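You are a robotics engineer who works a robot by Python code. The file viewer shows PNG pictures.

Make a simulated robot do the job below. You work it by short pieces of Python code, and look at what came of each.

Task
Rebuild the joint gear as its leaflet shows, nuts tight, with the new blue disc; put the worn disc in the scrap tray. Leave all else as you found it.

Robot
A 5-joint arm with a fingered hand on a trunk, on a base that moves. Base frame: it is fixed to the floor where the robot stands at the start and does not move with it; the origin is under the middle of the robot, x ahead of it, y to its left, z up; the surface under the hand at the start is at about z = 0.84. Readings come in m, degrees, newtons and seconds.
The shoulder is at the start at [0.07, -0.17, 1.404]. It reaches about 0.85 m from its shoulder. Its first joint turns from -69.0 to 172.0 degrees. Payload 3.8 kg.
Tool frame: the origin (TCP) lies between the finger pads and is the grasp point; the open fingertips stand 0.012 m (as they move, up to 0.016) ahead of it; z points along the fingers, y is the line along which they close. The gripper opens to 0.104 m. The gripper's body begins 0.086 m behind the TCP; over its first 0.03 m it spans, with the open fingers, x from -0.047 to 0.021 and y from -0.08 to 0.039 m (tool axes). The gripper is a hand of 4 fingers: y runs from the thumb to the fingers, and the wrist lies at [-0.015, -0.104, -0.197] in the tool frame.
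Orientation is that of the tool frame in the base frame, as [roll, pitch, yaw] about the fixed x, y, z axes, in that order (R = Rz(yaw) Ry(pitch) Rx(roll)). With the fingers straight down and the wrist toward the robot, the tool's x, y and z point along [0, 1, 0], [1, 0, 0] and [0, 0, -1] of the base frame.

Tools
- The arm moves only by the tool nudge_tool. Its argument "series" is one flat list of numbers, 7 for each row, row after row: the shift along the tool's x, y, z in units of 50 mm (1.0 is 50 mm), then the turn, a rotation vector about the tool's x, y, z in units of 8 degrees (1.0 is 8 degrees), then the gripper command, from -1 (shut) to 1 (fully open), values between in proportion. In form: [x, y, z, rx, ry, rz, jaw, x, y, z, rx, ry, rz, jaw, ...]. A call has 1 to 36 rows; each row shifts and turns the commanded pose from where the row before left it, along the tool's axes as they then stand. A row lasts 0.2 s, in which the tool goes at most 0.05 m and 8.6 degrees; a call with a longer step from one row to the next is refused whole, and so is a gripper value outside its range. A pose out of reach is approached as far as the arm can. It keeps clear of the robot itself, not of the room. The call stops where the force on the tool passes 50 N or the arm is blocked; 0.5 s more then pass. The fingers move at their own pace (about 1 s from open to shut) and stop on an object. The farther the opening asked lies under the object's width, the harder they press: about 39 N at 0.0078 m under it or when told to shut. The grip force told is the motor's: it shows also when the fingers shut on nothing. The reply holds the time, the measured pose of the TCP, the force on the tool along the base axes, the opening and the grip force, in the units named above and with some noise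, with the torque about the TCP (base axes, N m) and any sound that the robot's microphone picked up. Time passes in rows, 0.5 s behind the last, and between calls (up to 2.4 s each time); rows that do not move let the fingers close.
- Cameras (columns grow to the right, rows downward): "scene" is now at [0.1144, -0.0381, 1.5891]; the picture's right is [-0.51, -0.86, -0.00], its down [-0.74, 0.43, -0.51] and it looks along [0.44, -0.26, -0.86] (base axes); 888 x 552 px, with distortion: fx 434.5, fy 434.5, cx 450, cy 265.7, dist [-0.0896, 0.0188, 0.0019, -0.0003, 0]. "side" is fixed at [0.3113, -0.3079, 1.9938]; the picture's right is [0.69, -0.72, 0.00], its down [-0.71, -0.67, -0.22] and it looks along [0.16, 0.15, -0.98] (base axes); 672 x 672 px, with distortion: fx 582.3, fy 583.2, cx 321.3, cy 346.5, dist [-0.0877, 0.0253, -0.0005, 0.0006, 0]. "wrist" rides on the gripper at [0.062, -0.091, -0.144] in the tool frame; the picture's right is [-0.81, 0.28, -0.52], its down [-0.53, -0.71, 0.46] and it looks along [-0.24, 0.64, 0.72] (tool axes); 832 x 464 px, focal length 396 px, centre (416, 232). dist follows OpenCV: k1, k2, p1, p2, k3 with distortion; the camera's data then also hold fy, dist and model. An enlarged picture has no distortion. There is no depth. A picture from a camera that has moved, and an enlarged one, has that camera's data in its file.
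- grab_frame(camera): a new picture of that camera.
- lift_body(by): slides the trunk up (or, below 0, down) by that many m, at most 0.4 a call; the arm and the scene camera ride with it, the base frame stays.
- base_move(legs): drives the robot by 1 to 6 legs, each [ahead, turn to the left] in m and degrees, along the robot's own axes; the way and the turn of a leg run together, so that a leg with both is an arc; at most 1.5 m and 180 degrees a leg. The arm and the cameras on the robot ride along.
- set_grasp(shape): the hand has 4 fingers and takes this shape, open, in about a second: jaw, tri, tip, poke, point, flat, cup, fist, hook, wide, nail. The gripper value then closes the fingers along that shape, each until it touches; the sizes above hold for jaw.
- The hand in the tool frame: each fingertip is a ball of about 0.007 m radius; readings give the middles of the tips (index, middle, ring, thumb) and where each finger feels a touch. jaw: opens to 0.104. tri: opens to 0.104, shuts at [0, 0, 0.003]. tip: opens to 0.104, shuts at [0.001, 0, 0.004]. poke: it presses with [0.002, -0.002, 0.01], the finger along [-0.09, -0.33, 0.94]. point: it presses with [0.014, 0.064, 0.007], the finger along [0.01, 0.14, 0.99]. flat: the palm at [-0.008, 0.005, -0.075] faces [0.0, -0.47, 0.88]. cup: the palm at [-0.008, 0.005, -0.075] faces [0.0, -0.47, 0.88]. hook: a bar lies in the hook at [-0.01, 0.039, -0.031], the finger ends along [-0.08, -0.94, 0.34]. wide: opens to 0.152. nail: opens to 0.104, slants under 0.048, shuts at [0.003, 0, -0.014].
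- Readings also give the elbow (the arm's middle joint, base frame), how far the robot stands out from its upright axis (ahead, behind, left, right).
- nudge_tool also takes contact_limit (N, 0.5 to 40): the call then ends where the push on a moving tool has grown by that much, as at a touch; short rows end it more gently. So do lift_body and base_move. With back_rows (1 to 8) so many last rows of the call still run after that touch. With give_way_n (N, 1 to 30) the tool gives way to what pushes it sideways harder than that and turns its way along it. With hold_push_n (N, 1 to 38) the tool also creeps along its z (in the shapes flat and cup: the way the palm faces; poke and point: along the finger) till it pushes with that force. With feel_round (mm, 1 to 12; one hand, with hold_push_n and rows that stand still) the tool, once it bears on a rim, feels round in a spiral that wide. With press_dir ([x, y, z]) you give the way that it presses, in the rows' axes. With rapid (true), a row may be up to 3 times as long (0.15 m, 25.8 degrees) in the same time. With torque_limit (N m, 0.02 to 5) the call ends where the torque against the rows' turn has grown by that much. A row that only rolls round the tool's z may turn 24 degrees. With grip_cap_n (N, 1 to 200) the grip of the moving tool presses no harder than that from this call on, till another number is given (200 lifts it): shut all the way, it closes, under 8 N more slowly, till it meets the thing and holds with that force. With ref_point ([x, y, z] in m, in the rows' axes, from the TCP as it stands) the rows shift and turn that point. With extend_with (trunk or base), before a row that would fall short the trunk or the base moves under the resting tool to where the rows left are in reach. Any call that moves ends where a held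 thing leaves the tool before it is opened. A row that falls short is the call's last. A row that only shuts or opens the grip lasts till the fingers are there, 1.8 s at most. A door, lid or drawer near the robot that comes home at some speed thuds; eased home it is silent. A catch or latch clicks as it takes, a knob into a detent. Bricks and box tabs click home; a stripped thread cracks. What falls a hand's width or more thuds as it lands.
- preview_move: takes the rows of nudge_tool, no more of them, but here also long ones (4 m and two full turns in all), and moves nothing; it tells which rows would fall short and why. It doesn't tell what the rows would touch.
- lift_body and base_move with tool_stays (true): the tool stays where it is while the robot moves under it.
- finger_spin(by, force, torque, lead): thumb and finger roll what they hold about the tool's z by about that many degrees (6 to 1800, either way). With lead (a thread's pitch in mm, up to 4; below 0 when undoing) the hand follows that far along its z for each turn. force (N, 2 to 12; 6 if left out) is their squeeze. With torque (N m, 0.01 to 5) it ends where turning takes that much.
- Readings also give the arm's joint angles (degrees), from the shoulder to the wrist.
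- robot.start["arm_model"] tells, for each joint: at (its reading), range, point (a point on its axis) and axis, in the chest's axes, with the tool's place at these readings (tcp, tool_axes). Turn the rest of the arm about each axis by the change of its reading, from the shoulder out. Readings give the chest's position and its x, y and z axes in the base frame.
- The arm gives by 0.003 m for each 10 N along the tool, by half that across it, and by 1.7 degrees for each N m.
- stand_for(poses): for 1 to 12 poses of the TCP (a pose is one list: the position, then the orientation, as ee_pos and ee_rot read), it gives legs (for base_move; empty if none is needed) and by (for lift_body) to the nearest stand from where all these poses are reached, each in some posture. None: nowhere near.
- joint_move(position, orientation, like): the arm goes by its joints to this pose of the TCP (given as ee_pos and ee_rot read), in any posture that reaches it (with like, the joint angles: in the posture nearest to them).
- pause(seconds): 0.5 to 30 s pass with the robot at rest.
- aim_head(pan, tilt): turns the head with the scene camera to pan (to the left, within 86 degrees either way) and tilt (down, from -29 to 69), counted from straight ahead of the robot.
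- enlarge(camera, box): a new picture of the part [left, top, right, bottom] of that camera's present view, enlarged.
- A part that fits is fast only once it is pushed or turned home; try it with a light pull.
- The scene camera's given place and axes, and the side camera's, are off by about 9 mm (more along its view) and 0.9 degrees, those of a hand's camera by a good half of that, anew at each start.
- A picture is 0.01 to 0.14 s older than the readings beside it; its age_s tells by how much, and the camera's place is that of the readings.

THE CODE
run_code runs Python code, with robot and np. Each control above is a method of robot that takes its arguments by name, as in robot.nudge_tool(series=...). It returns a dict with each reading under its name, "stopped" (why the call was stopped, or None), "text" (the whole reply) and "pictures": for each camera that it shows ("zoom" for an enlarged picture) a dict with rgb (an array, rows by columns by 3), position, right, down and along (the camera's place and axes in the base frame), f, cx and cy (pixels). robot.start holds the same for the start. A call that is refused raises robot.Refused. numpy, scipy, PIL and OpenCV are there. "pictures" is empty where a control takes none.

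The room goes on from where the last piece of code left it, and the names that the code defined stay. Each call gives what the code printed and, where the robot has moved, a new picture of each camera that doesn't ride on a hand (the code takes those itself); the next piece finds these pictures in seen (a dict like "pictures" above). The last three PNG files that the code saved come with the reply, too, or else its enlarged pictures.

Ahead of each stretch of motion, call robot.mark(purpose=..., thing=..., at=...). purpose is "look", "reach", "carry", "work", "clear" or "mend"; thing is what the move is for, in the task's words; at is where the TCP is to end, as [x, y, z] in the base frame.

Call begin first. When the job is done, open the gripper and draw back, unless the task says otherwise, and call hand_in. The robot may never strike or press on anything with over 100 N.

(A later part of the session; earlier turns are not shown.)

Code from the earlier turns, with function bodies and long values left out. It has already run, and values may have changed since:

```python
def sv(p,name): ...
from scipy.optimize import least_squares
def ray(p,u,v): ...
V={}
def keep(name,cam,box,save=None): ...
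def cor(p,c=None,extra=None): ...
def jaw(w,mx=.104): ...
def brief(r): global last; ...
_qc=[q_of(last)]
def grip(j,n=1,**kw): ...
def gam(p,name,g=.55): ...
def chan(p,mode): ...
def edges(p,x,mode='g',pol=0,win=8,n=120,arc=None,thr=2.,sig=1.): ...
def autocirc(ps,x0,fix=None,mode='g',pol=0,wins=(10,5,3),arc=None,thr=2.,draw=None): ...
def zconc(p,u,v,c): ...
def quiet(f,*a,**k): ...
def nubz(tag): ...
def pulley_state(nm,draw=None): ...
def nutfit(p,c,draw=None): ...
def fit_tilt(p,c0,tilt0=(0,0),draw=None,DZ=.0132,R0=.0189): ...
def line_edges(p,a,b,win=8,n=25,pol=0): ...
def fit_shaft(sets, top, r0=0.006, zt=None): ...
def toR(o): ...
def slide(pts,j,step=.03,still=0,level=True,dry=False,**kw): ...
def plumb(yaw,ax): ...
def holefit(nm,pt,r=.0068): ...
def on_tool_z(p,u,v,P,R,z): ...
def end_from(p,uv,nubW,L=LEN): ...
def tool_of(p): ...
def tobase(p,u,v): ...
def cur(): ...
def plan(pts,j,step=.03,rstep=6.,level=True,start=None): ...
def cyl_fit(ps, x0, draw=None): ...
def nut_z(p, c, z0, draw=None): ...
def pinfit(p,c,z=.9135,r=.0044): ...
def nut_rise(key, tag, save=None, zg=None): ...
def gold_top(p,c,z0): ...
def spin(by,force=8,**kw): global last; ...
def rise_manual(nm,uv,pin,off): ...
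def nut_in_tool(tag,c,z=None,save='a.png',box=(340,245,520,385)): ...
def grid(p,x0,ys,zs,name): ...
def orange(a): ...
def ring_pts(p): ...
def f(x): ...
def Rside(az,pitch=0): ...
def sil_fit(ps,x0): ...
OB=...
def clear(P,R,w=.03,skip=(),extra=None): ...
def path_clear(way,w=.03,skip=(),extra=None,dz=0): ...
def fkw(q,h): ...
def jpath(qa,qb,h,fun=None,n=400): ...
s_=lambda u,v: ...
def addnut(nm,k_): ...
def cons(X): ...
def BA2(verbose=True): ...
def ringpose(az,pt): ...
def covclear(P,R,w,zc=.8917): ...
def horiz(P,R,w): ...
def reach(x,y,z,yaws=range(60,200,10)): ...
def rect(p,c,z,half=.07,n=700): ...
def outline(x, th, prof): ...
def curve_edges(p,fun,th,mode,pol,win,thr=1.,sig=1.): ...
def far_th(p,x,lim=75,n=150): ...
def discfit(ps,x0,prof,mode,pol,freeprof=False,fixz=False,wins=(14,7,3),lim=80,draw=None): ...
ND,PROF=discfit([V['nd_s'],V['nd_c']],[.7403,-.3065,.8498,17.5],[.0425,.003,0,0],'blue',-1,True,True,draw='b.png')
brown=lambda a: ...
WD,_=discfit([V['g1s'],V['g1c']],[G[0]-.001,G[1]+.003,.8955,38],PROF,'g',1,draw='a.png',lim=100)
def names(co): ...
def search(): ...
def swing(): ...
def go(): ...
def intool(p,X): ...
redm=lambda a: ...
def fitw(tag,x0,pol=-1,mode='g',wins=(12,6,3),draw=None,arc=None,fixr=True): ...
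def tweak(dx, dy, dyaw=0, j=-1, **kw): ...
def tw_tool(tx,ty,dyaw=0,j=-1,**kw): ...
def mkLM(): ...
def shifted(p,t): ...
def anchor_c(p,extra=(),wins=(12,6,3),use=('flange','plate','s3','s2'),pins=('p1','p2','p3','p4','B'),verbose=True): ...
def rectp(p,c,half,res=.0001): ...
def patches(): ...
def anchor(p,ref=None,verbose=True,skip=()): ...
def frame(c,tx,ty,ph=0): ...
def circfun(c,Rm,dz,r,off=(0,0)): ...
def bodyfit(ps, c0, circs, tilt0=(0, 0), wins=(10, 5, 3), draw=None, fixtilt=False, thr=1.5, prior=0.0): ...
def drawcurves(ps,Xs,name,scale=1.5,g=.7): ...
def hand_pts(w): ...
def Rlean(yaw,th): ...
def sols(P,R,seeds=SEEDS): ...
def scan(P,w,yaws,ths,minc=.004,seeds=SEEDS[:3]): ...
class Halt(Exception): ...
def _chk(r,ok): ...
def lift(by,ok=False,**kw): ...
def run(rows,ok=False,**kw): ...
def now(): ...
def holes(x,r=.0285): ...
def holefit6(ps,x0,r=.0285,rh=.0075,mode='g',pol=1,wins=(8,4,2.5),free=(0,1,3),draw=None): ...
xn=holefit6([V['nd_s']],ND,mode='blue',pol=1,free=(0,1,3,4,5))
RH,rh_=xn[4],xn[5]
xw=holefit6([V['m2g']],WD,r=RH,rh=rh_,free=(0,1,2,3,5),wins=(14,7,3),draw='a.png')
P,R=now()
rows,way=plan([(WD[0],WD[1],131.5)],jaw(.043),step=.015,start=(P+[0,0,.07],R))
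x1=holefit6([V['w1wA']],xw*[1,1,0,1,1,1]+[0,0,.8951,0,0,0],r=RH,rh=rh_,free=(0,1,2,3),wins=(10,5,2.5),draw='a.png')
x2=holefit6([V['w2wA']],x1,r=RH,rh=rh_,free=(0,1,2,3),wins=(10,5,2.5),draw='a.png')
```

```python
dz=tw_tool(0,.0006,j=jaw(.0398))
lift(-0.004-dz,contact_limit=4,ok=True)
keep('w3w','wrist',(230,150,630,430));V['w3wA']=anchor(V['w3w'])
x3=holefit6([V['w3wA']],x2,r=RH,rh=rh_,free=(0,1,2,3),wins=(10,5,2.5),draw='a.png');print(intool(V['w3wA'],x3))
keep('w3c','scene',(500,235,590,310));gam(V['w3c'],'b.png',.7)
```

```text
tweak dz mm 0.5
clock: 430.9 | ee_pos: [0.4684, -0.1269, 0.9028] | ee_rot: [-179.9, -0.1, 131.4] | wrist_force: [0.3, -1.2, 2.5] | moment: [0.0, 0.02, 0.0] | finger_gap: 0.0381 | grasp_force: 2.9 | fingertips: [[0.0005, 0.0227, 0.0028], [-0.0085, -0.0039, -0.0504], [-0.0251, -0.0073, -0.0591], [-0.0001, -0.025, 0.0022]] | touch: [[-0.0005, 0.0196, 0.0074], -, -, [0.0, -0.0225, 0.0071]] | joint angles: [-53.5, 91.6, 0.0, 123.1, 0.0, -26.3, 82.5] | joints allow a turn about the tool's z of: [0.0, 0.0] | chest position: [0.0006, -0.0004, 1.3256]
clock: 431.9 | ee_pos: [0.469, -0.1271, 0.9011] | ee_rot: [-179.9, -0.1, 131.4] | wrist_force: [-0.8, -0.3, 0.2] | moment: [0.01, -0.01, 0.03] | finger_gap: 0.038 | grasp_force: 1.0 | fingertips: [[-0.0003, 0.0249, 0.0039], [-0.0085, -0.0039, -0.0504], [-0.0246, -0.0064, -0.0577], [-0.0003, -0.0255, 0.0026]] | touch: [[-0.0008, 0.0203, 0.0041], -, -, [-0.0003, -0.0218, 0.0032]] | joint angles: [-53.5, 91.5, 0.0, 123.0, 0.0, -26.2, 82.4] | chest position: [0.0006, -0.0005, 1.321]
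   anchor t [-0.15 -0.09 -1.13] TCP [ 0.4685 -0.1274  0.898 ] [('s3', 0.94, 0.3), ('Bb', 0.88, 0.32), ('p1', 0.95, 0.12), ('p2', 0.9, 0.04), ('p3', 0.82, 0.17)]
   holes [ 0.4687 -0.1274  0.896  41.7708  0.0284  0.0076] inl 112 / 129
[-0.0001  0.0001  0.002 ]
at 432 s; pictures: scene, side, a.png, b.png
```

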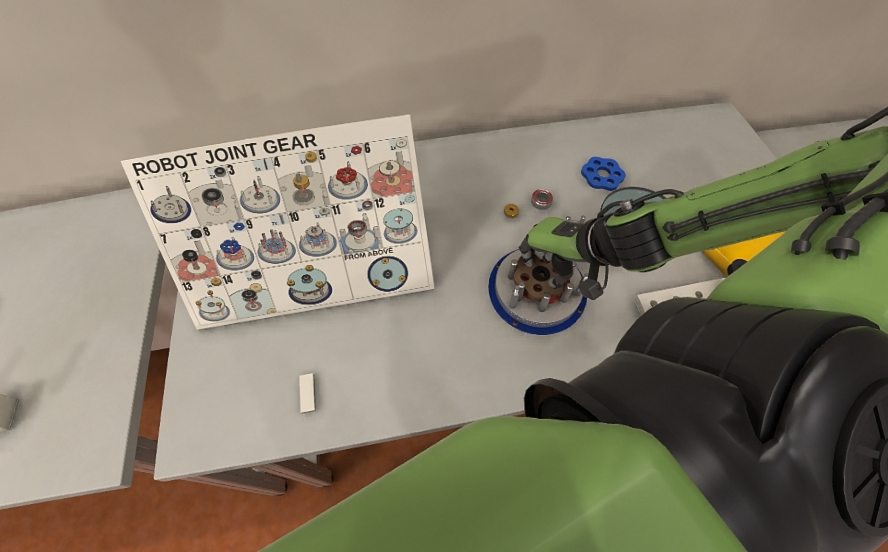

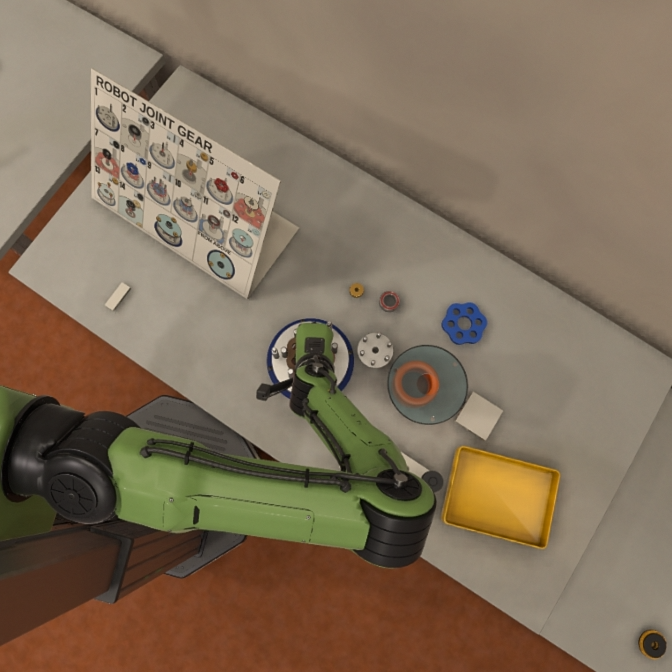

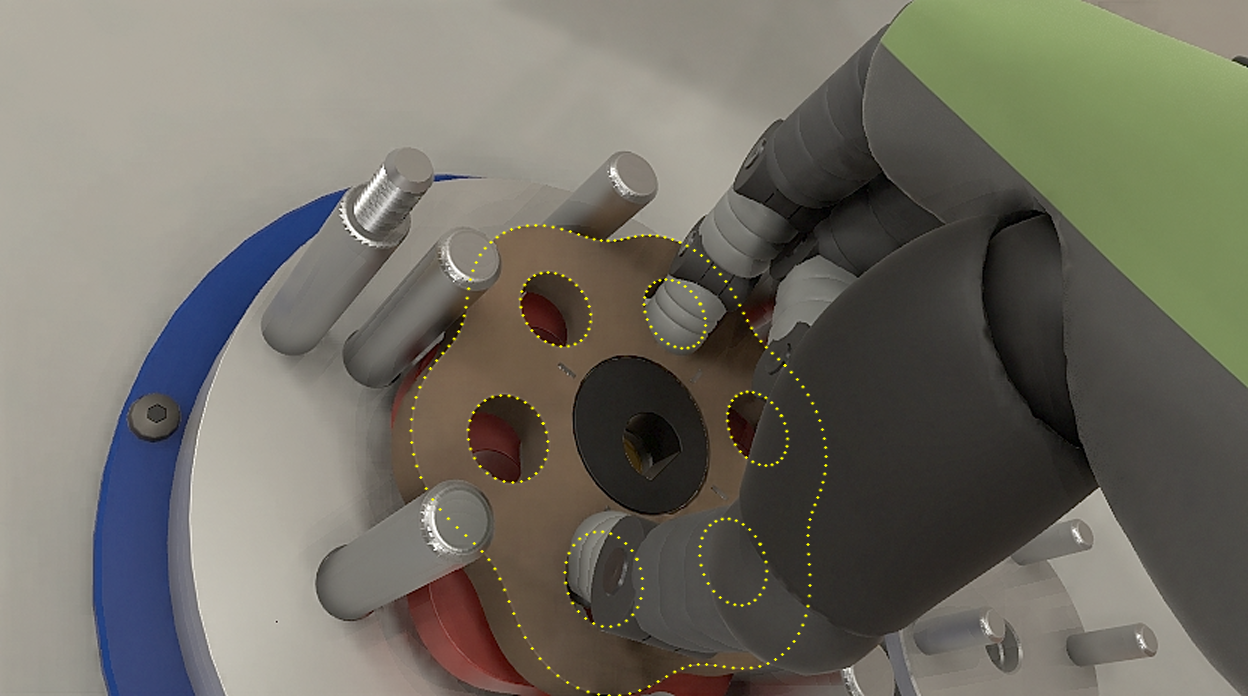

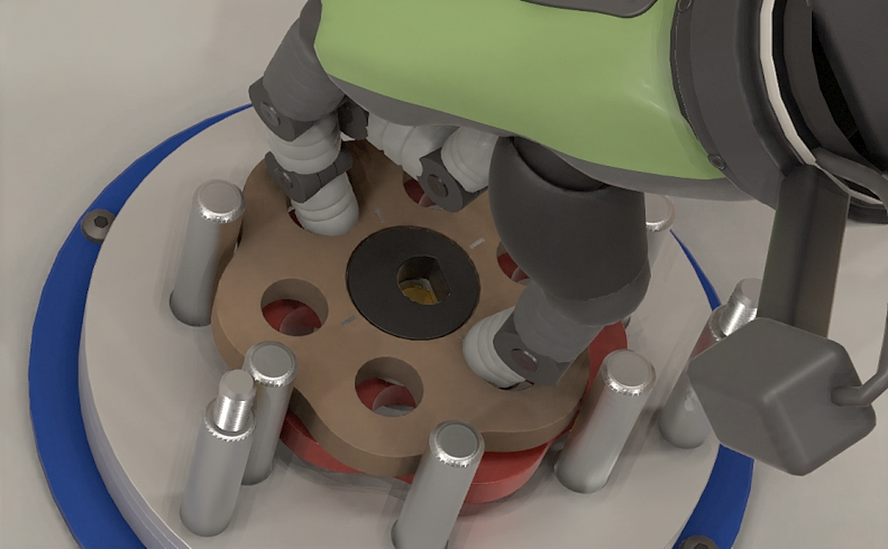

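```python
lift(-0.0015,contact_limit=3,ok=True)
JD=jaw(.033)
grip(JD,2,grip_cap_n=6)
robot.mark(purpose='carry',thing='worn disc',at=[0.52,-0.565,0.87])
lift(0.006,contact_limit=4)
keep('w4w','wrist',(230,150,630,430));V['w4wA']=anchor(V['w4w'])
x4=holefit6([V['w4wA']],x3+[0,0,.006,0,0,0],r=RH,rh=rh_,free=(0,1,2,3),wins=(10,5,2.5),draw='a.png');print(intool(V['w4wA'],x4))
keep('w4c','scene',(500,235,590,310));gam(V['w4c'],'b.png',.7)
```

```text
clock: 432.5 | ee_pos: [0.4697, -0.1268, 0.8981] | ee_rot: [-179.9, -0.2, 131.4] | wrist_force: [-0.2, 0.7, 1.0] | moment: [0.0, -0.04, 0.0] | finger_gap: 0.038 | grasp_force: 0.1 | fingertips: [[-0.0003, 0.0249, 0.0039], [-0.009, -0.0041, -0.0491], [-0.0246, -0.0064, -0.0577], [-0.0003, -0.0255, 0.0026]] | touch: [[-0.0014, 0.0212, 0.0045], -, -, [0.0, -0.0224, 0.0033]] | joint angles: [-53.4, 91.4, 0.0, 123.0, 0.0, -26.1, 82.3] | chest position: [-0.0004, 0.0004, 1.3201]
clock: 433.2 | ee_pos: [0.4698, -0.1268, 0.8983] | ee_rot: [180.0, -0.2, 131.4] | wrist_force: [0.6, 0.1, 2.3] | mean force: [-0.03, 0.09, 1.76] | moment: [-0.03, -0.01, -0.05] | finger_gap: 0.0336 | grasp_force: 2.9 | fingertips: [[-0.0003, 0.0249, 0.0039], [-0.0094, -0.0037, -0.0522], [-0.0252, -0.0062, -0.0599], [-0.0009, -0.0254, 0.003]] | touch: [[0.0003, 0.0197, 0.0044], -, -, [0.0005, -0.0225, 0.0031]] | joint angles: [-53.4, 91.4, 0.0, 122.9, 0.0, -26.1, 82.3] | joints allow a turn about the tool's z of: [0.0, 0.0] | chest position: [-0.0006, 0.0003, 1.3201]
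clock: 434.4 | ee_pos: [0.4688, -0.1278, 0.9036] | ee_rot: [-179.8, 0.0, 131.3] | wrist_force: [0.0, 0.8, 0.7] | moment: [-0.03, 0.01, 0.02] | finger_gap: 0.037 | grasp_force: 3.2 | fingertips: [[-0.0003, 0.0249, 0.0039], [-0.0094, -0.0037, -0.0522], [-0.0252, -0.0062, -0.0599], [-0.0009, -0.0254, 0.003]] | touch: [[-0.0005, 0.0201, 0.0033], -, -, [0.0002, -0.0228, 0.0029]] | joint angles: [-53.5, 91.1, 0.0, 122.9, 0.0, -26.1, 82.1] | chest position: [0.0008, -0.0013, 1.3256]
   anchor t [0.24 0.33 0.05] TCP [ 0.4682 -0.1283  0.9018] [('s3', 0.94, 0.33), ('Bb', 0.87, 0.29), ('p1', 0.95, 0.02), ('p2', 0.91, 0.07), ('p3', 0.86, 0.17)]
   holes [ 0.4681 -0.128   0.9007 40.9053  0.0284  0.0076] inl 115 / 129
[0.0003 0.0001 0.0011]
at 434 s; pictures: scene, side, a.png, b.png
```

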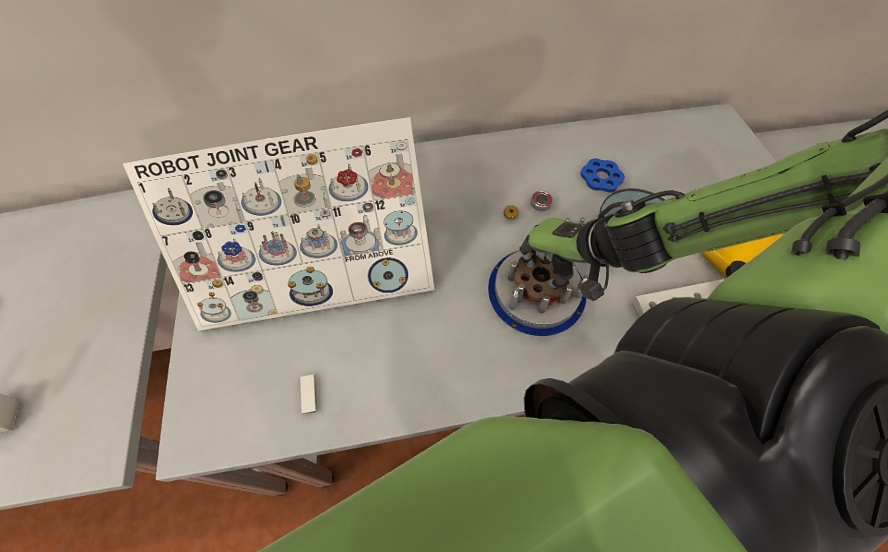

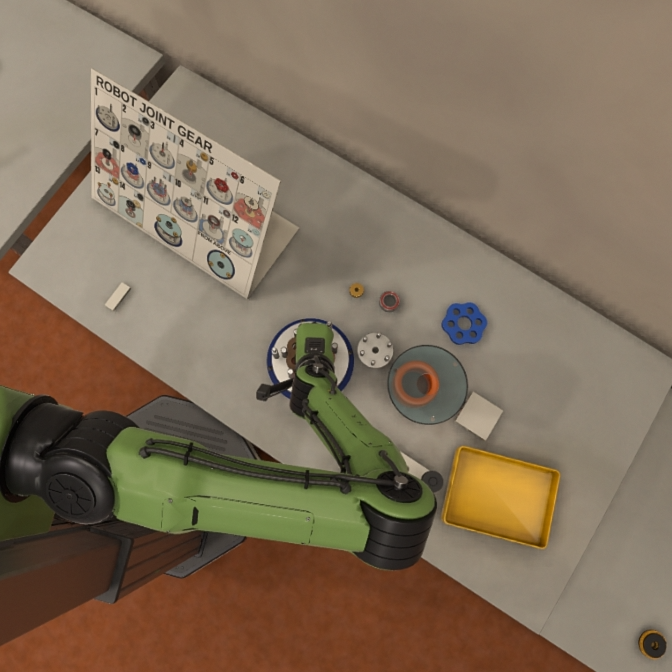

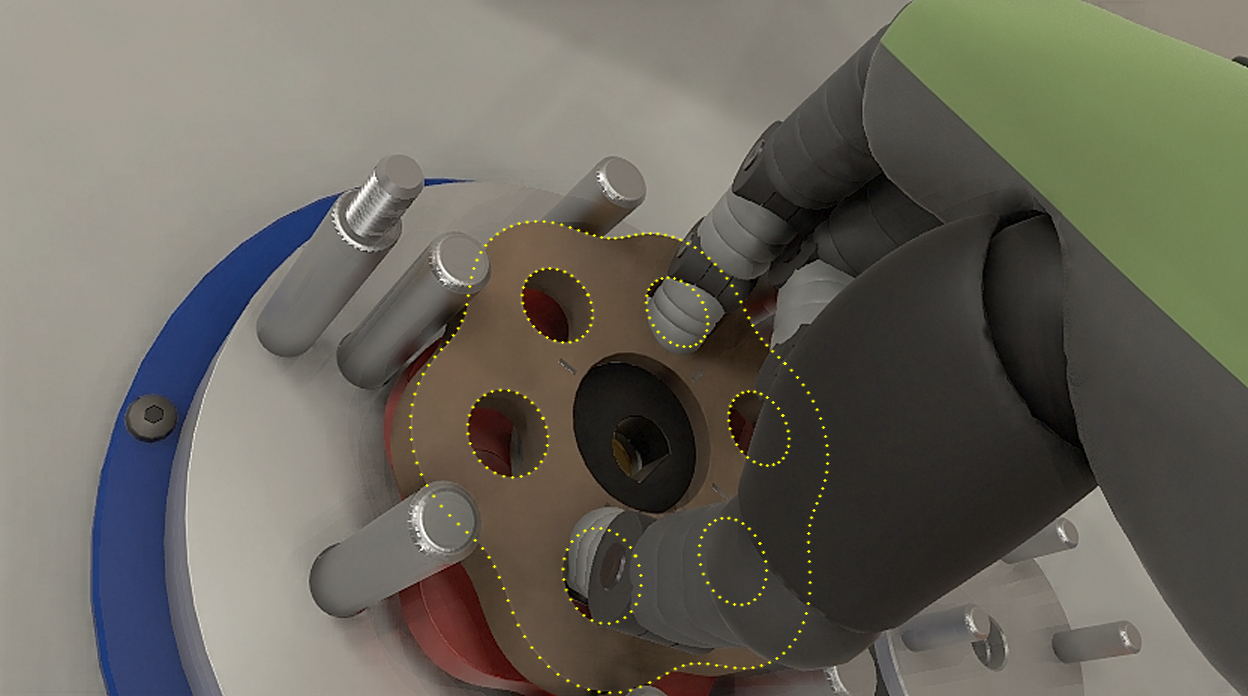

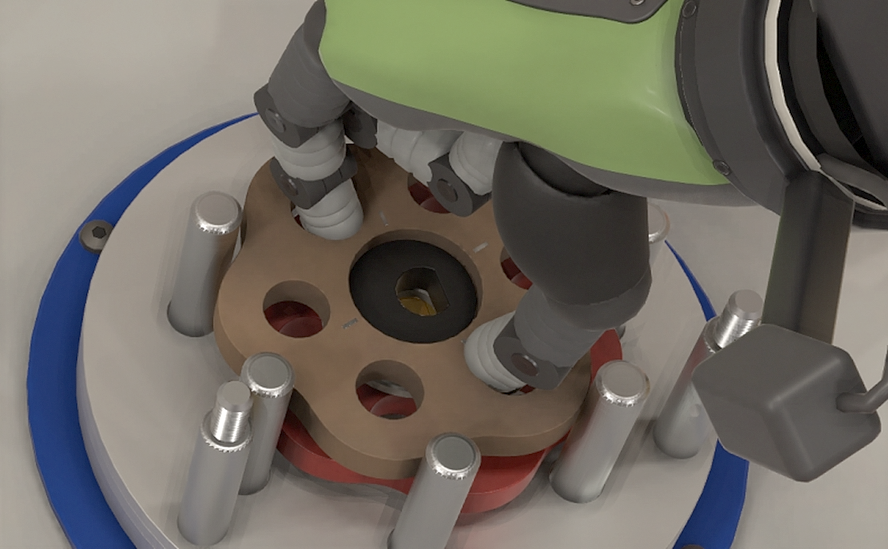

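```python
lift(0.024,contact_limit=4)
JD=jaw(.029)
grip(JD,1,grip_cap_n=7)
keep('w5w','wrist',(230,150,630,430));V['w5wA']=anchor(V['w5w'])
x5=holefit6([V['w5wA']],x4+[0,0,.024,0,0,0],r=RH,rh=rh_,free=(0,1,2,3),wins=(10,5,2.5),draw='a.png');print(intool(V['w5wA'],x5))
DISC_EX=np.array([(.04*np.cos(a),.04*np.sin(a),.006,.007) for a in np.linspace(0,2*np.pi,18,endpoint=False)]+[(0,0,.006,.007)])
P,R=now();h=last['chest position'][2]
for tgt in ([(0.53,-0.30,122),(0.535,-0.56,112)],[(0.55,-0.30,120),(0.545,-0.565,105)],[(0.53,-0.3,125),(0.525,-0.575,120)]):
    try:
        rows,way=plan(tgt,JD,step=.04,start=(P+[0,0,1.47-h],R));print(len(rows),path_clear(way,.038,extra=DISC_EX),np.round([w[0][2] for w in way],3),_qc[0].round(0))
    except Exception as e: print(e)
```

```text
clock: 436.4 | ee_pos: [0.4701, -0.1271, 0.927] | ee_rot: [-179.9, 0.0, 131.4] | wrist_force: [0.0, -0.2, -1.0] | moment: [0.0, 0.01, 0.04] | finger_gap: 0.0342 | grasp_force: 5.8 | fingertips: [[0.0002, 0.0241, 0.0038], [-0.0081, -0.0022, -0.0588], [-0.0253, -0.0036, -0.0653], [-0.0009, -0.0254, 0.003]] | touch: [[-0.0001, 0.0208, 0.0046], -, -, [0.0, -0.0205, 0.0033]] | joint angles: [-53.5, 91.5, 0.0, 123.0, 0.0, -26.2, 82.4] | chest position: [0.0014, 0.0, 1.3482]
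clock: 436.9 | ee_pos: [0.469, -0.1267, 0.9277] | ee_rot: [-179.9, 0.0, 131.4] | wrist_force: [0.5, -0.5, -0.7] | mean force: [-0.29, -0.05, -1.51] | moment: [0.01, -0.01, -0.01] | finger_gap: 0.0343 | grasp_force: 6.5 | fingertips: [[0.0002, 0.0241, 0.0038], [-0.0081, -0.0022, -0.0588], [-0.0253, -0.0036, -0.0653], [-0.0009, -0.0254, 0.003]] | touch: [[0.0003, 0.0197, 0.0042], -, -, [0.0006, -0.0224, 0.0029]] | joint angles: [-53.5, 91.4, 0.0, 122.9, 0.0, -26.1, 82.3] | joints allow a turn about the tool's z of: [0.0, 0.0] | chest position: [0.0003, -0.0, 1.3484]
   anchor t [-0.14  0.49 -1.53] TCP [ 0.4691 -0.1277  0.9256] [('s3', 0.94, 0.13), ('Bb', 0.87, 0.36), ('p3', 0.81, 0.11)]
   holes [ 0.4688 -0.128   0.925  41.993   0.0284  0.0076] inl 95 / 131
[ 0.0001 -0.0004  0.0006]
16 {} [1.029 1.013 1.001 0.993 0.988 0.986 0.982 0.979 0.98  0.983 0.989 0.998 1.011 1.028 1.051 1.081] [-52.  79.  33.  52.  86.]
16 {} [1.031 1.017 1.007 1.    0.998 0.999 0.993 0.99  0.99  0.991 0.996 1.003 1.014 1.029 1.05  1.077] [-52.  79.  34.  47.  91.]
20 {} [1.029 1.013 1.001 0.993 0.989 0.988 0.985 0.983 0.982 0.984 0.986 0.991 0.997 1.005 1.016 1.029 1.046 1.066 1.093 1.132] [-53.  81.  22.  68.  81.]
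at 437 s; pictures: scene, side, a.png
```

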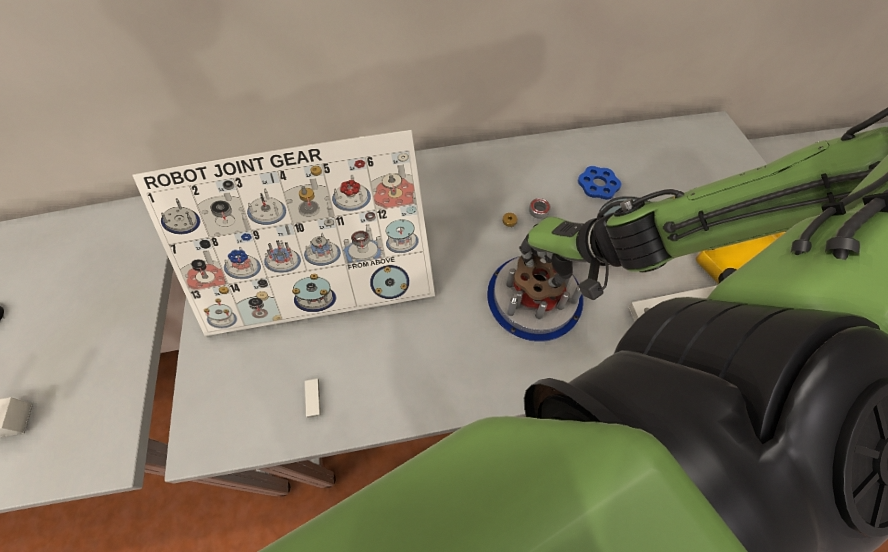

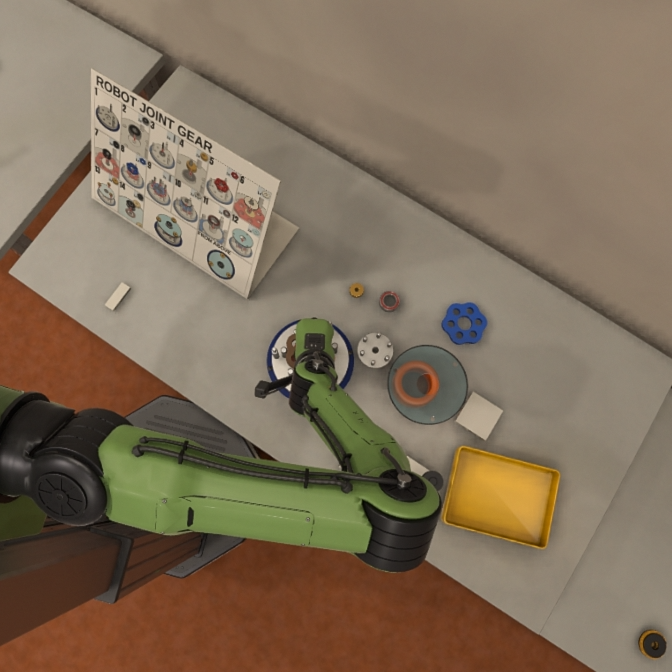

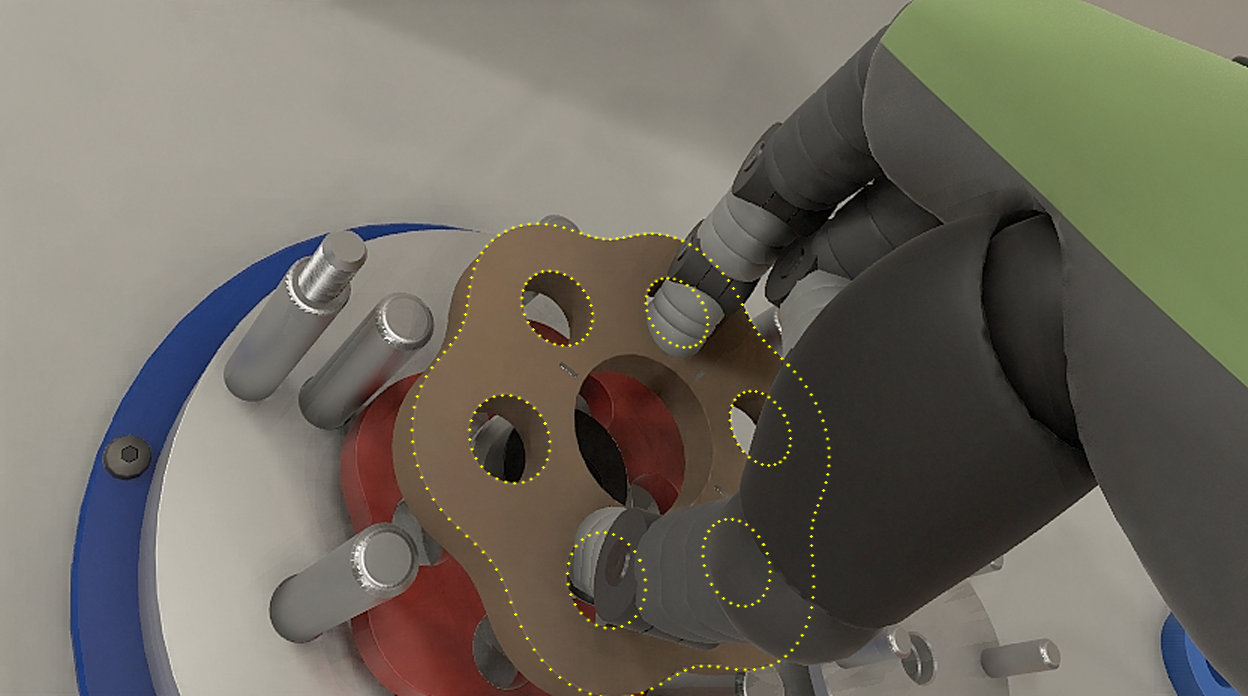

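```python
tgt=[(0.55,-0.30,120),(0.535,-0.565,106)]
rows,way=plan(tgt,JD,step=.04,start=(P+[0,0,1.445-h],R));pc_=path_clear(way,.038,extra=DISC_EX);print(pc_);assert min(pc_.values())>.02
lift(1.445-h)
slide(tgt,JD,step=.035)
keep('r1s','side',(262,312,358,408),'a.png')
keep('r1c','scene',(455,250,615,365),'b.png')
P,R=now()
lift(0.868-P[2])
keep('r2s','side',(262,312,358,408));keep('r2c','scene',(480,205,625,325),'b.png')
pw=robot.grab_frame(camera='wrist')['pictures']['wrist'];sv(pw,'c.png')
```

```text
{'unit': 0.038}
clock: 438.5 | ee_pos: [0.4703, -0.1276, 1.024] | ee_rot: [-179.9, 0.0, 131.4] | wrist_force: [-0.8, -0.9, -2.3] | moment: [0.03, -0.01, 0.0] | finger_gap: 0.0344 | grasp_force: 6.8 | fingertips: [[0.0002, 0.0241, 0.0038], [-0.0081, -0.0022, -0.0588], [-0.0253, -0.0036, -0.0653], [-0.0009, -0.0254, 0.003]] | touch: [[0.0002, 0.0197, 0.0034], -, -, [-0.0007, -0.0203, 0.0031]] | joint angles: [-53.5, 91.3, 0.0, 122.9, 0.0, -26.1, 82.2] | chest position: [-0.0002, -0.0005, 1.4449]
clock: 442.7 | ee_pos: [0.5352, -0.5633, 1.0439] | ee_rot: [179.7, -0.3, 106.1] | wrist_force: [-0.4, 0.1, -1.2] | moment: [0.01, 0.02, 0.03] | finger_gap: 0.0344 | grasp_force: 6.8 | fingertips: [[0.0002, 0.0241, 0.0038], [-0.0081, -0.0022, -0.0588], [-0.0253, -0.0036, -0.0653], [-0.0009, -0.0254, 0.003]] | touch: [[-0.0001, 0.0211, 0.0036], -, -, [-0.0002, -0.0205, 0.0032]] | joint angles: [-51.8, 77.9, 0.0, 34.5, 0.0, 47.3, 89.1] | joints allow a turn about the tool's z of: [0.0, 0.0] | chest position: [0.0008, 0.0001, 1.4466]
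   aim [ 0.535  -0.565   1.0437] miss mm [0.2 1.7 0.2] deg [ 0.37 -0.21  0.1 ]
clock: 445.2 | ee_pos: [0.5342, -0.5632, 0.8689] | ee_rot: [179.8, -0.3, 106.1] | wrist_force: [0.2, -0.8, -1.5] | moment: [0.0, 0.0, -0.02] | finger_gap: 0.0344 | grasp_force: 7.5 | fingertips: [[0.0002, 0.0241, 0.0038], [-0.0081, -0.0022, -0.0588], [-0.0253, -0.0036, -0.0653], [-0.0009, -0.0254, 0.003]] | touch: [[0.0004, 0.0199, 0.0037], -, -, [-0.0003, -0.0211, 0.003]] | joint angles: [-51.9, 78.0, 0.0, 34.5, 0.0, 47.2, 89.1] | chest position: [0.0, -0.0003, 1.2719]
at 445 s; pictures: scene, side, a.png, b.png, c.png
```

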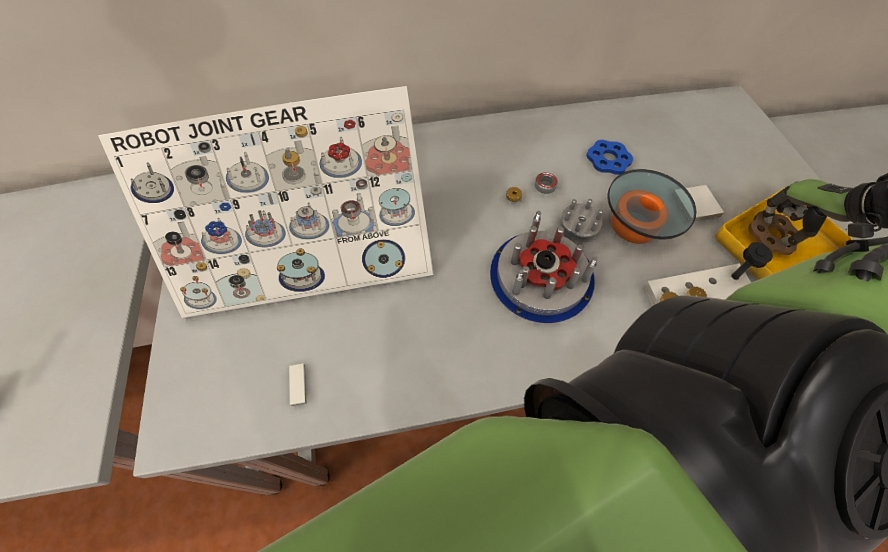

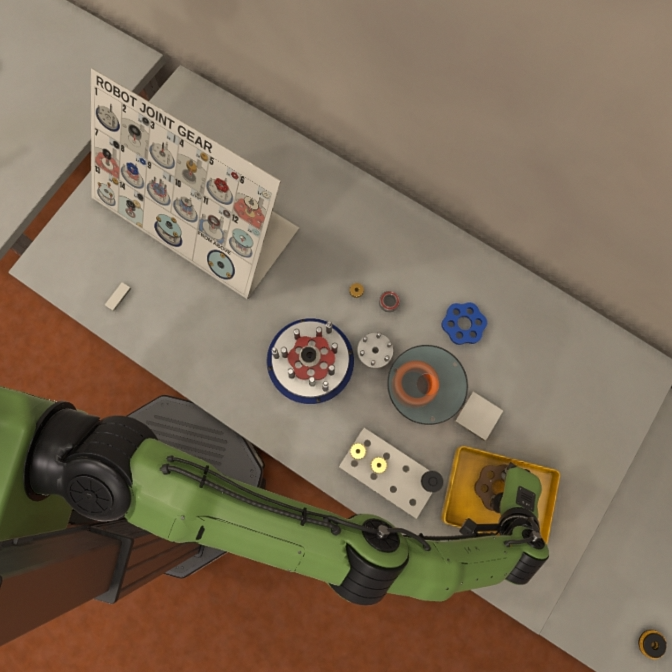

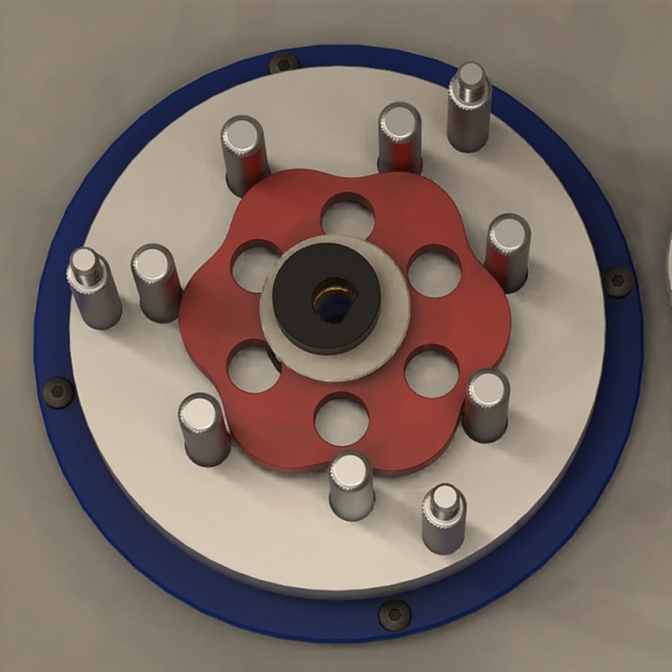

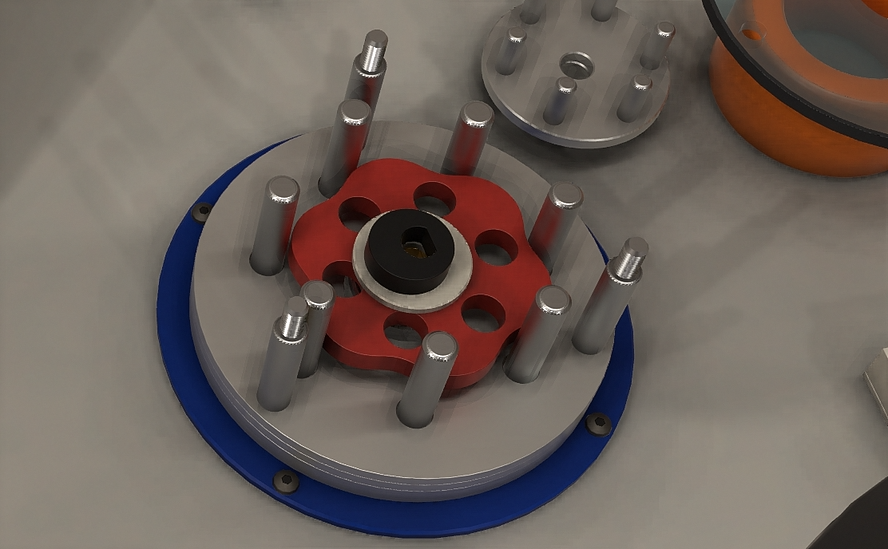

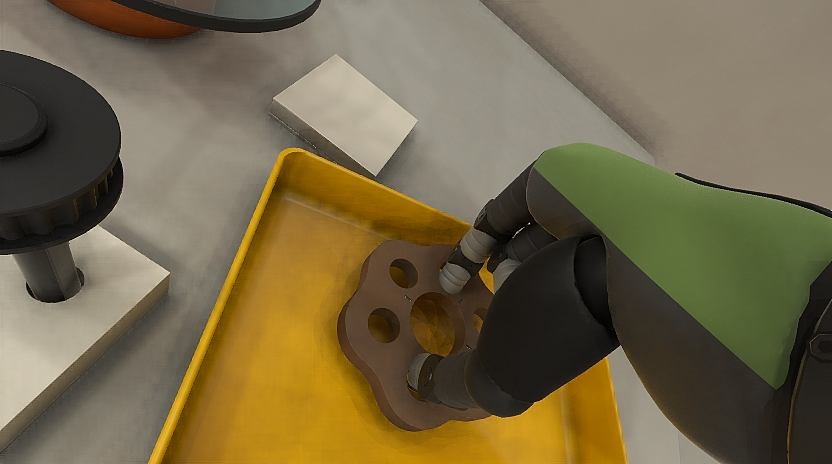

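```python
lift(-0.020,contact_limit=2.5,ok=True)
keep('w6w','wrist',(230,150,630,430));P,R=tool_of(V['w6w'])
x6=holefit6([V['w6w']],np.r_[P+R@[0,0,.0006],16.5],r=RH,rh=rh_,free=(0,1,2,3),wins=(10,5,2.5));print(intool(V['w6w'],x6))
robot.mark(purpose='clear',thing='worn disc',at=[0.535,-0.565,0.98])
grip(jaw(.0415),1)
keep('w7w','wrist',(230,150,630,430))
x7=holefit6([V['w7w']],x6,r=RH,rh=rh_,free=(0,1,2,3),wins=(10,5,2.5),draw='a.png');print(intool(V['w7w'],x7))
# plan on to the new disc
OB['wdisc']=('c',x6[:2].copy(),.047,.856)
P,R=now();h=last['chest position'][2]
for hh in (1.32,1.34,1.36):
    rows,way=plan([(0.66,-0.42,107.7),(ND[0],ND[1],107.7)],jaw(.0415),step=.04,start=(P+[0,0,hh-h],R));print(hh,path_clear(way,.042),np.round([w[0][2] for w in way],3),_qc[0].round(0))
```

```text
clock: 446.9 | ee_pos: [0.5359, -0.5649, 0.8568] | ee_rot: [179.8, -0.3, 106.1] | wrist_force: [-0.2, -0.3, -1.7] | moment: [-0.05, 0.01, 0.0] | finger_gap: 0.0353 | grasp_force: 7.2 | fingertips: [[0.0002, 0.0241, 0.0038], [-0.0081, -0.0022, -0.0588], [-0.0253, -0.0036, -0.0653], [-0.0005, -0.0249, 0.0031]] | touch: [[-0.0007, 0.0205, 0.004], -, -, [0.0005, -0.021, 0.0034]] | joint angles: [-52.0, 78.1, 0.0, 34.4, 0.0, 47.3, 89.2] | chest position: [0.0, -0.0011, 1.2594] | stopped: the force on the tool changed by as much as was asked; the commanded pose is now the measured one
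   holes [ 0.5353 -0.5658  0.8538 16.0609  0.0284  0.0076] inl 99 / 135
[-0.      0.0002  0.0005]
clock: 448.0 | ee_pos: [0.5356, -0.5645, 0.8567] | ee_rot: [179.8, -0.3, 106.1] | wrist_force: [1.0, 0.2, 0.3] | mean force: [-0.14, 0.21, -0.3] | moment: [-0.02, -0.02, 0.01] | finger_gap: 0.0391 | grasp_force: 0.0 | fingertips: [[-0.0005, 0.0259, 0.0043], [-0.0081, -0.0022, -0.0588], [-0.0253, -0.0036, -0.0653], [0.0005, -0.0272, 0.0029]] | touch: [-, -, -, [-0.0014, -0.0343, 0.005]] | joint angles: [-51.9, 78.0, 0.0, 34.4, 0.0, 47.3, 89.1] | joints allow a turn about the tool's z of: [0.0, 0.0] | chest position: [-0.0002, -0.0008, 1.2593]
   holes [ 0.5347 -0.5656  0.8531 16.0852  0.0284  0.0076] inl 97 / 127
[-0.0001 -0.      0.001 ]
1.32 {'tray': 0.019} [0.911 0.91  0.914 0.922 0.932 0.945 0.958 0.973 0.99  1.008] [-57. 114.  61.  20. 124.]
1.34 {'tray': 0.039} [0.931 0.93  0.934 0.942 0.952 0.965 0.978 0.993 1.01  1.028] [-57. 114.  61.  20. 124.]
1.36 {} [0.951 0.95  0.954 0.962 0.972 0.985 0.998 1.013 1.03  1.048] [-57. 114.  61.  20. 124.]
at 448 s; pictures: scene, side, a.png
```

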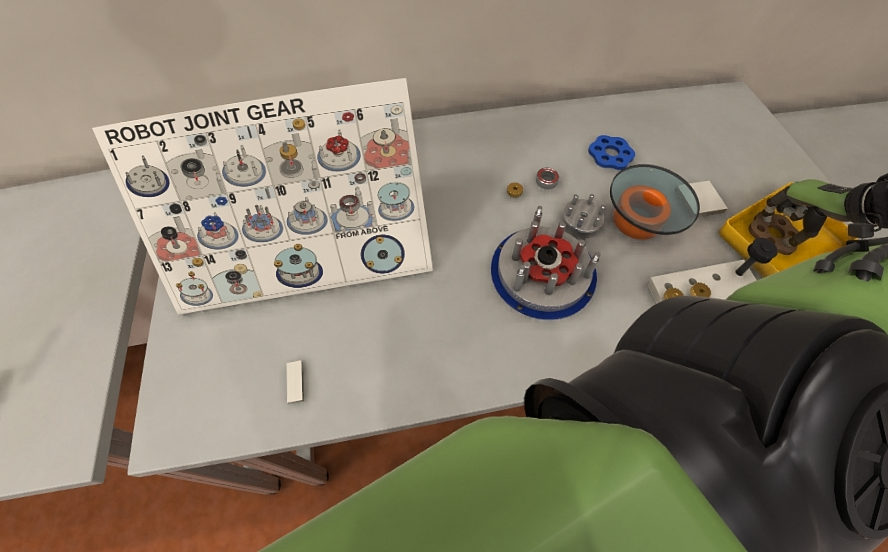

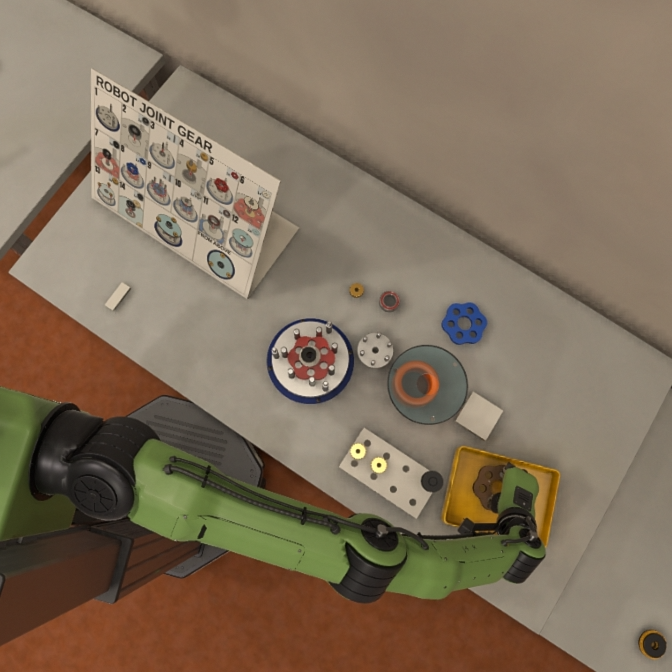

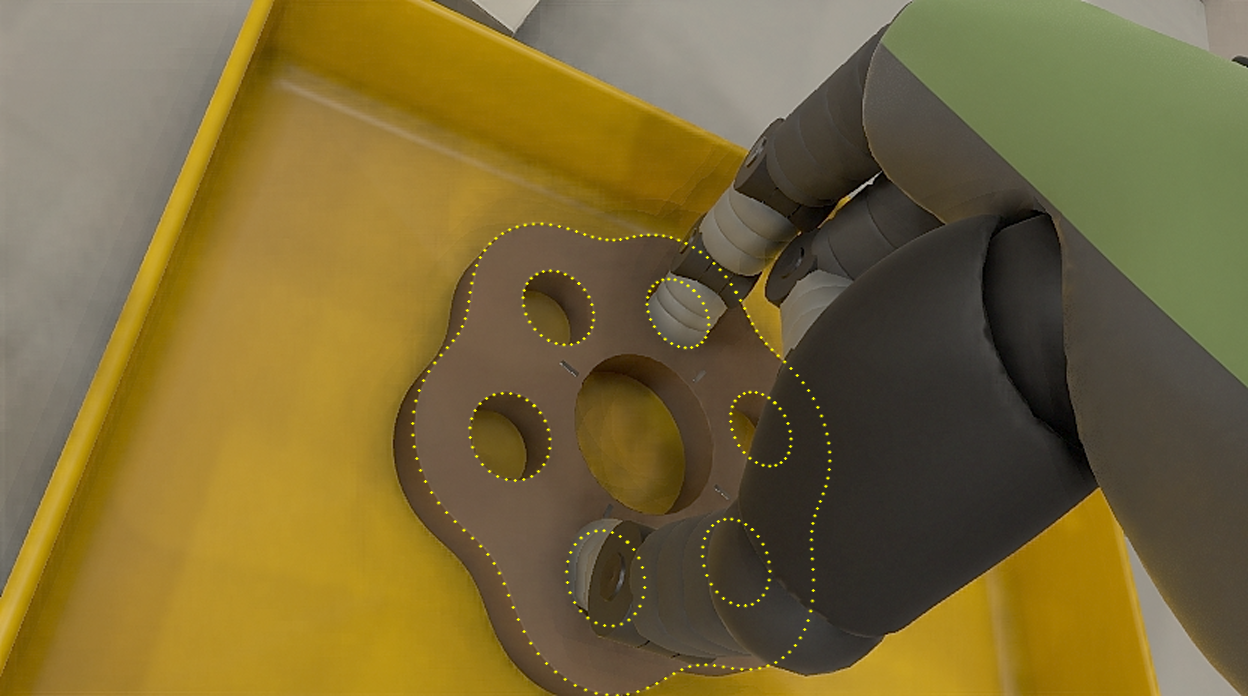

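```python
lift(0.012,contact_limit=3)
lift(1.33-last['chest position'][2])
robot.mark(purpose='reach',thing='new blue disc',at=[0.7406,-0.3064,0.851])
slide([(0.66,-0.42,107.7),(0.7406,-0.3064,107.7)],jaw(.041),step=.04)
P,R=now()
lift(0.870-P[2])
keep('n1w','wrist',(230,150,630,430))
n1=holefit6([V['n1w']],xn,r=RH,rh=rh_,mode='blue',pol=1,free=(0,1,2,3),wins=(12,5,2.5));print(intool(V['n1w'],n1))
n1=holefit6([V['n1w']],n1,r=RH,rh=rh_,mode='g',pol=0,free=(0,1,2,3),wins=(5,2.5),draw='a.png');print([intool(V['n1w'],c).round(4) for c in holes(n1,RH)],intool(V['n1w'],n1))
```

```text
clock: 449.6 | ee_pos: [0.5357, -0.5656, 0.8676] | ee_rot: [179.8, -0.3, 106.1] | wrist_force: [0.3, 0.5, -0.3] | moment: [-0.02, 0.03, 0.02] | finger_gap: 0.0416 | grasp_force: 0.1 | fingertips: [[0.0, 0.0276, 0.0046], [-0.0079, -0.0042, -0.0484], [-0.0245, -0.0071, -0.0555], [-0.0016, -0.0291, 0.0029]] | joint angles: [-51.9, 78.0, 0.0, 34.3, 0.0, 47.5, 89.2] | chest position: [-0.0008, 0.0005, 1.2697]
clock: 450.9 | ee_pos: [0.5338, -0.5653, 0.9278] | ee_rot: [179.7, -0.2, 106.1] | wrist_force: [0.1, 0.5, -0.4] | moment: [0.02, -0.03, 0.02] | finger_gap: 0.0414 | grasp_force: 0.1 | fingertips: [[0.0, 0.0276, 0.0046], [-0.008, -0.0035, -0.0474], [-0.0245, -0.0071, -0.0555], [-0.0016, -0.0291, 0.0029]] | joint angles: [-51.8, 77.9, 0.0, 34.6, 0.0, 47.0, 89.0] | chest position: [0.0007, 0.0005, 1.3321]
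clock: 453.5 | ee_pos: [0.7396, -0.3065, 1.0205] | ee_rot: [-179.8, 0.1, 107.5] | wrist_force: [1.2, -0.5, 0.9] | moment: [0.01, -0.01, -0.04] | finger_gap: 0.0414 | grasp_force: 0.0 | fingertips: [[0.0, 0.0276, 0.0046], [-0.008, -0.0035, -0.0474], [-0.0245, -0.0071, -0.0555], [-0.0016, -0.0291, 0.0029]] | joint angles: [-57.3, 113.9, 0.0, 61.6, 0.0, 20.1, 124.1] | joints allow a turn about the tool's z of: [0.0, 0.0] | chest position: [0.0001, -0.0013, 1.3327]
   aim [ 0.7406 -0.3064  1.0202] miss mm [-1.  -0.1  0.3] deg [-0.16  0.16 -0.2 ]
clock: 455.8 | ee_pos: [0.7408, -0.3061, 0.8723] | ee_rot: [-179.8, 0.3, 107.5] | wrist_force: [0.6, 0.3, 0.0] | moment: [-0.03, 0.0, 0.01] | finger_gap: 0.0414 | grasp_force: 0.1 | fingertips: [[0.0, 0.0276, 0.0046], [-0.008, -0.0035, -0.0474], [-0.0245, -0.0071, -0.0555], [-0.0016, -0.0291, 0.0029]] | joint angles: [-57.2, 114.0, 0.0, 61.4, 0.0, 20.3, 124.1] | chest position: [-0.0001, -0.0008, 1.1825]
   holes [ 0.7413 -0.3051  0.849  17.7921  0.0284  0.0076] inl 166 / 184
[0.0005 0.0005 0.0207]
   holes [ 0.7414 -0.3051  0.8489 17.7517  0.0284  0.0076] inl 154 / 195
[array([0.0005, 0.029 , 0.0206]), array([0.0251, 0.0147, 0.0206]), array([ 0.025 , -0.0137,  0.0207]), array([ 0.0004, -0.0278,  0.0208]), array([-0.0241, -0.0136,  0.0209]), array([-0.0241,  0.0148,  0.0208])] [0.0005 0.0006 0.0207]
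at 456 s; pictures: scene, side, a.png
```

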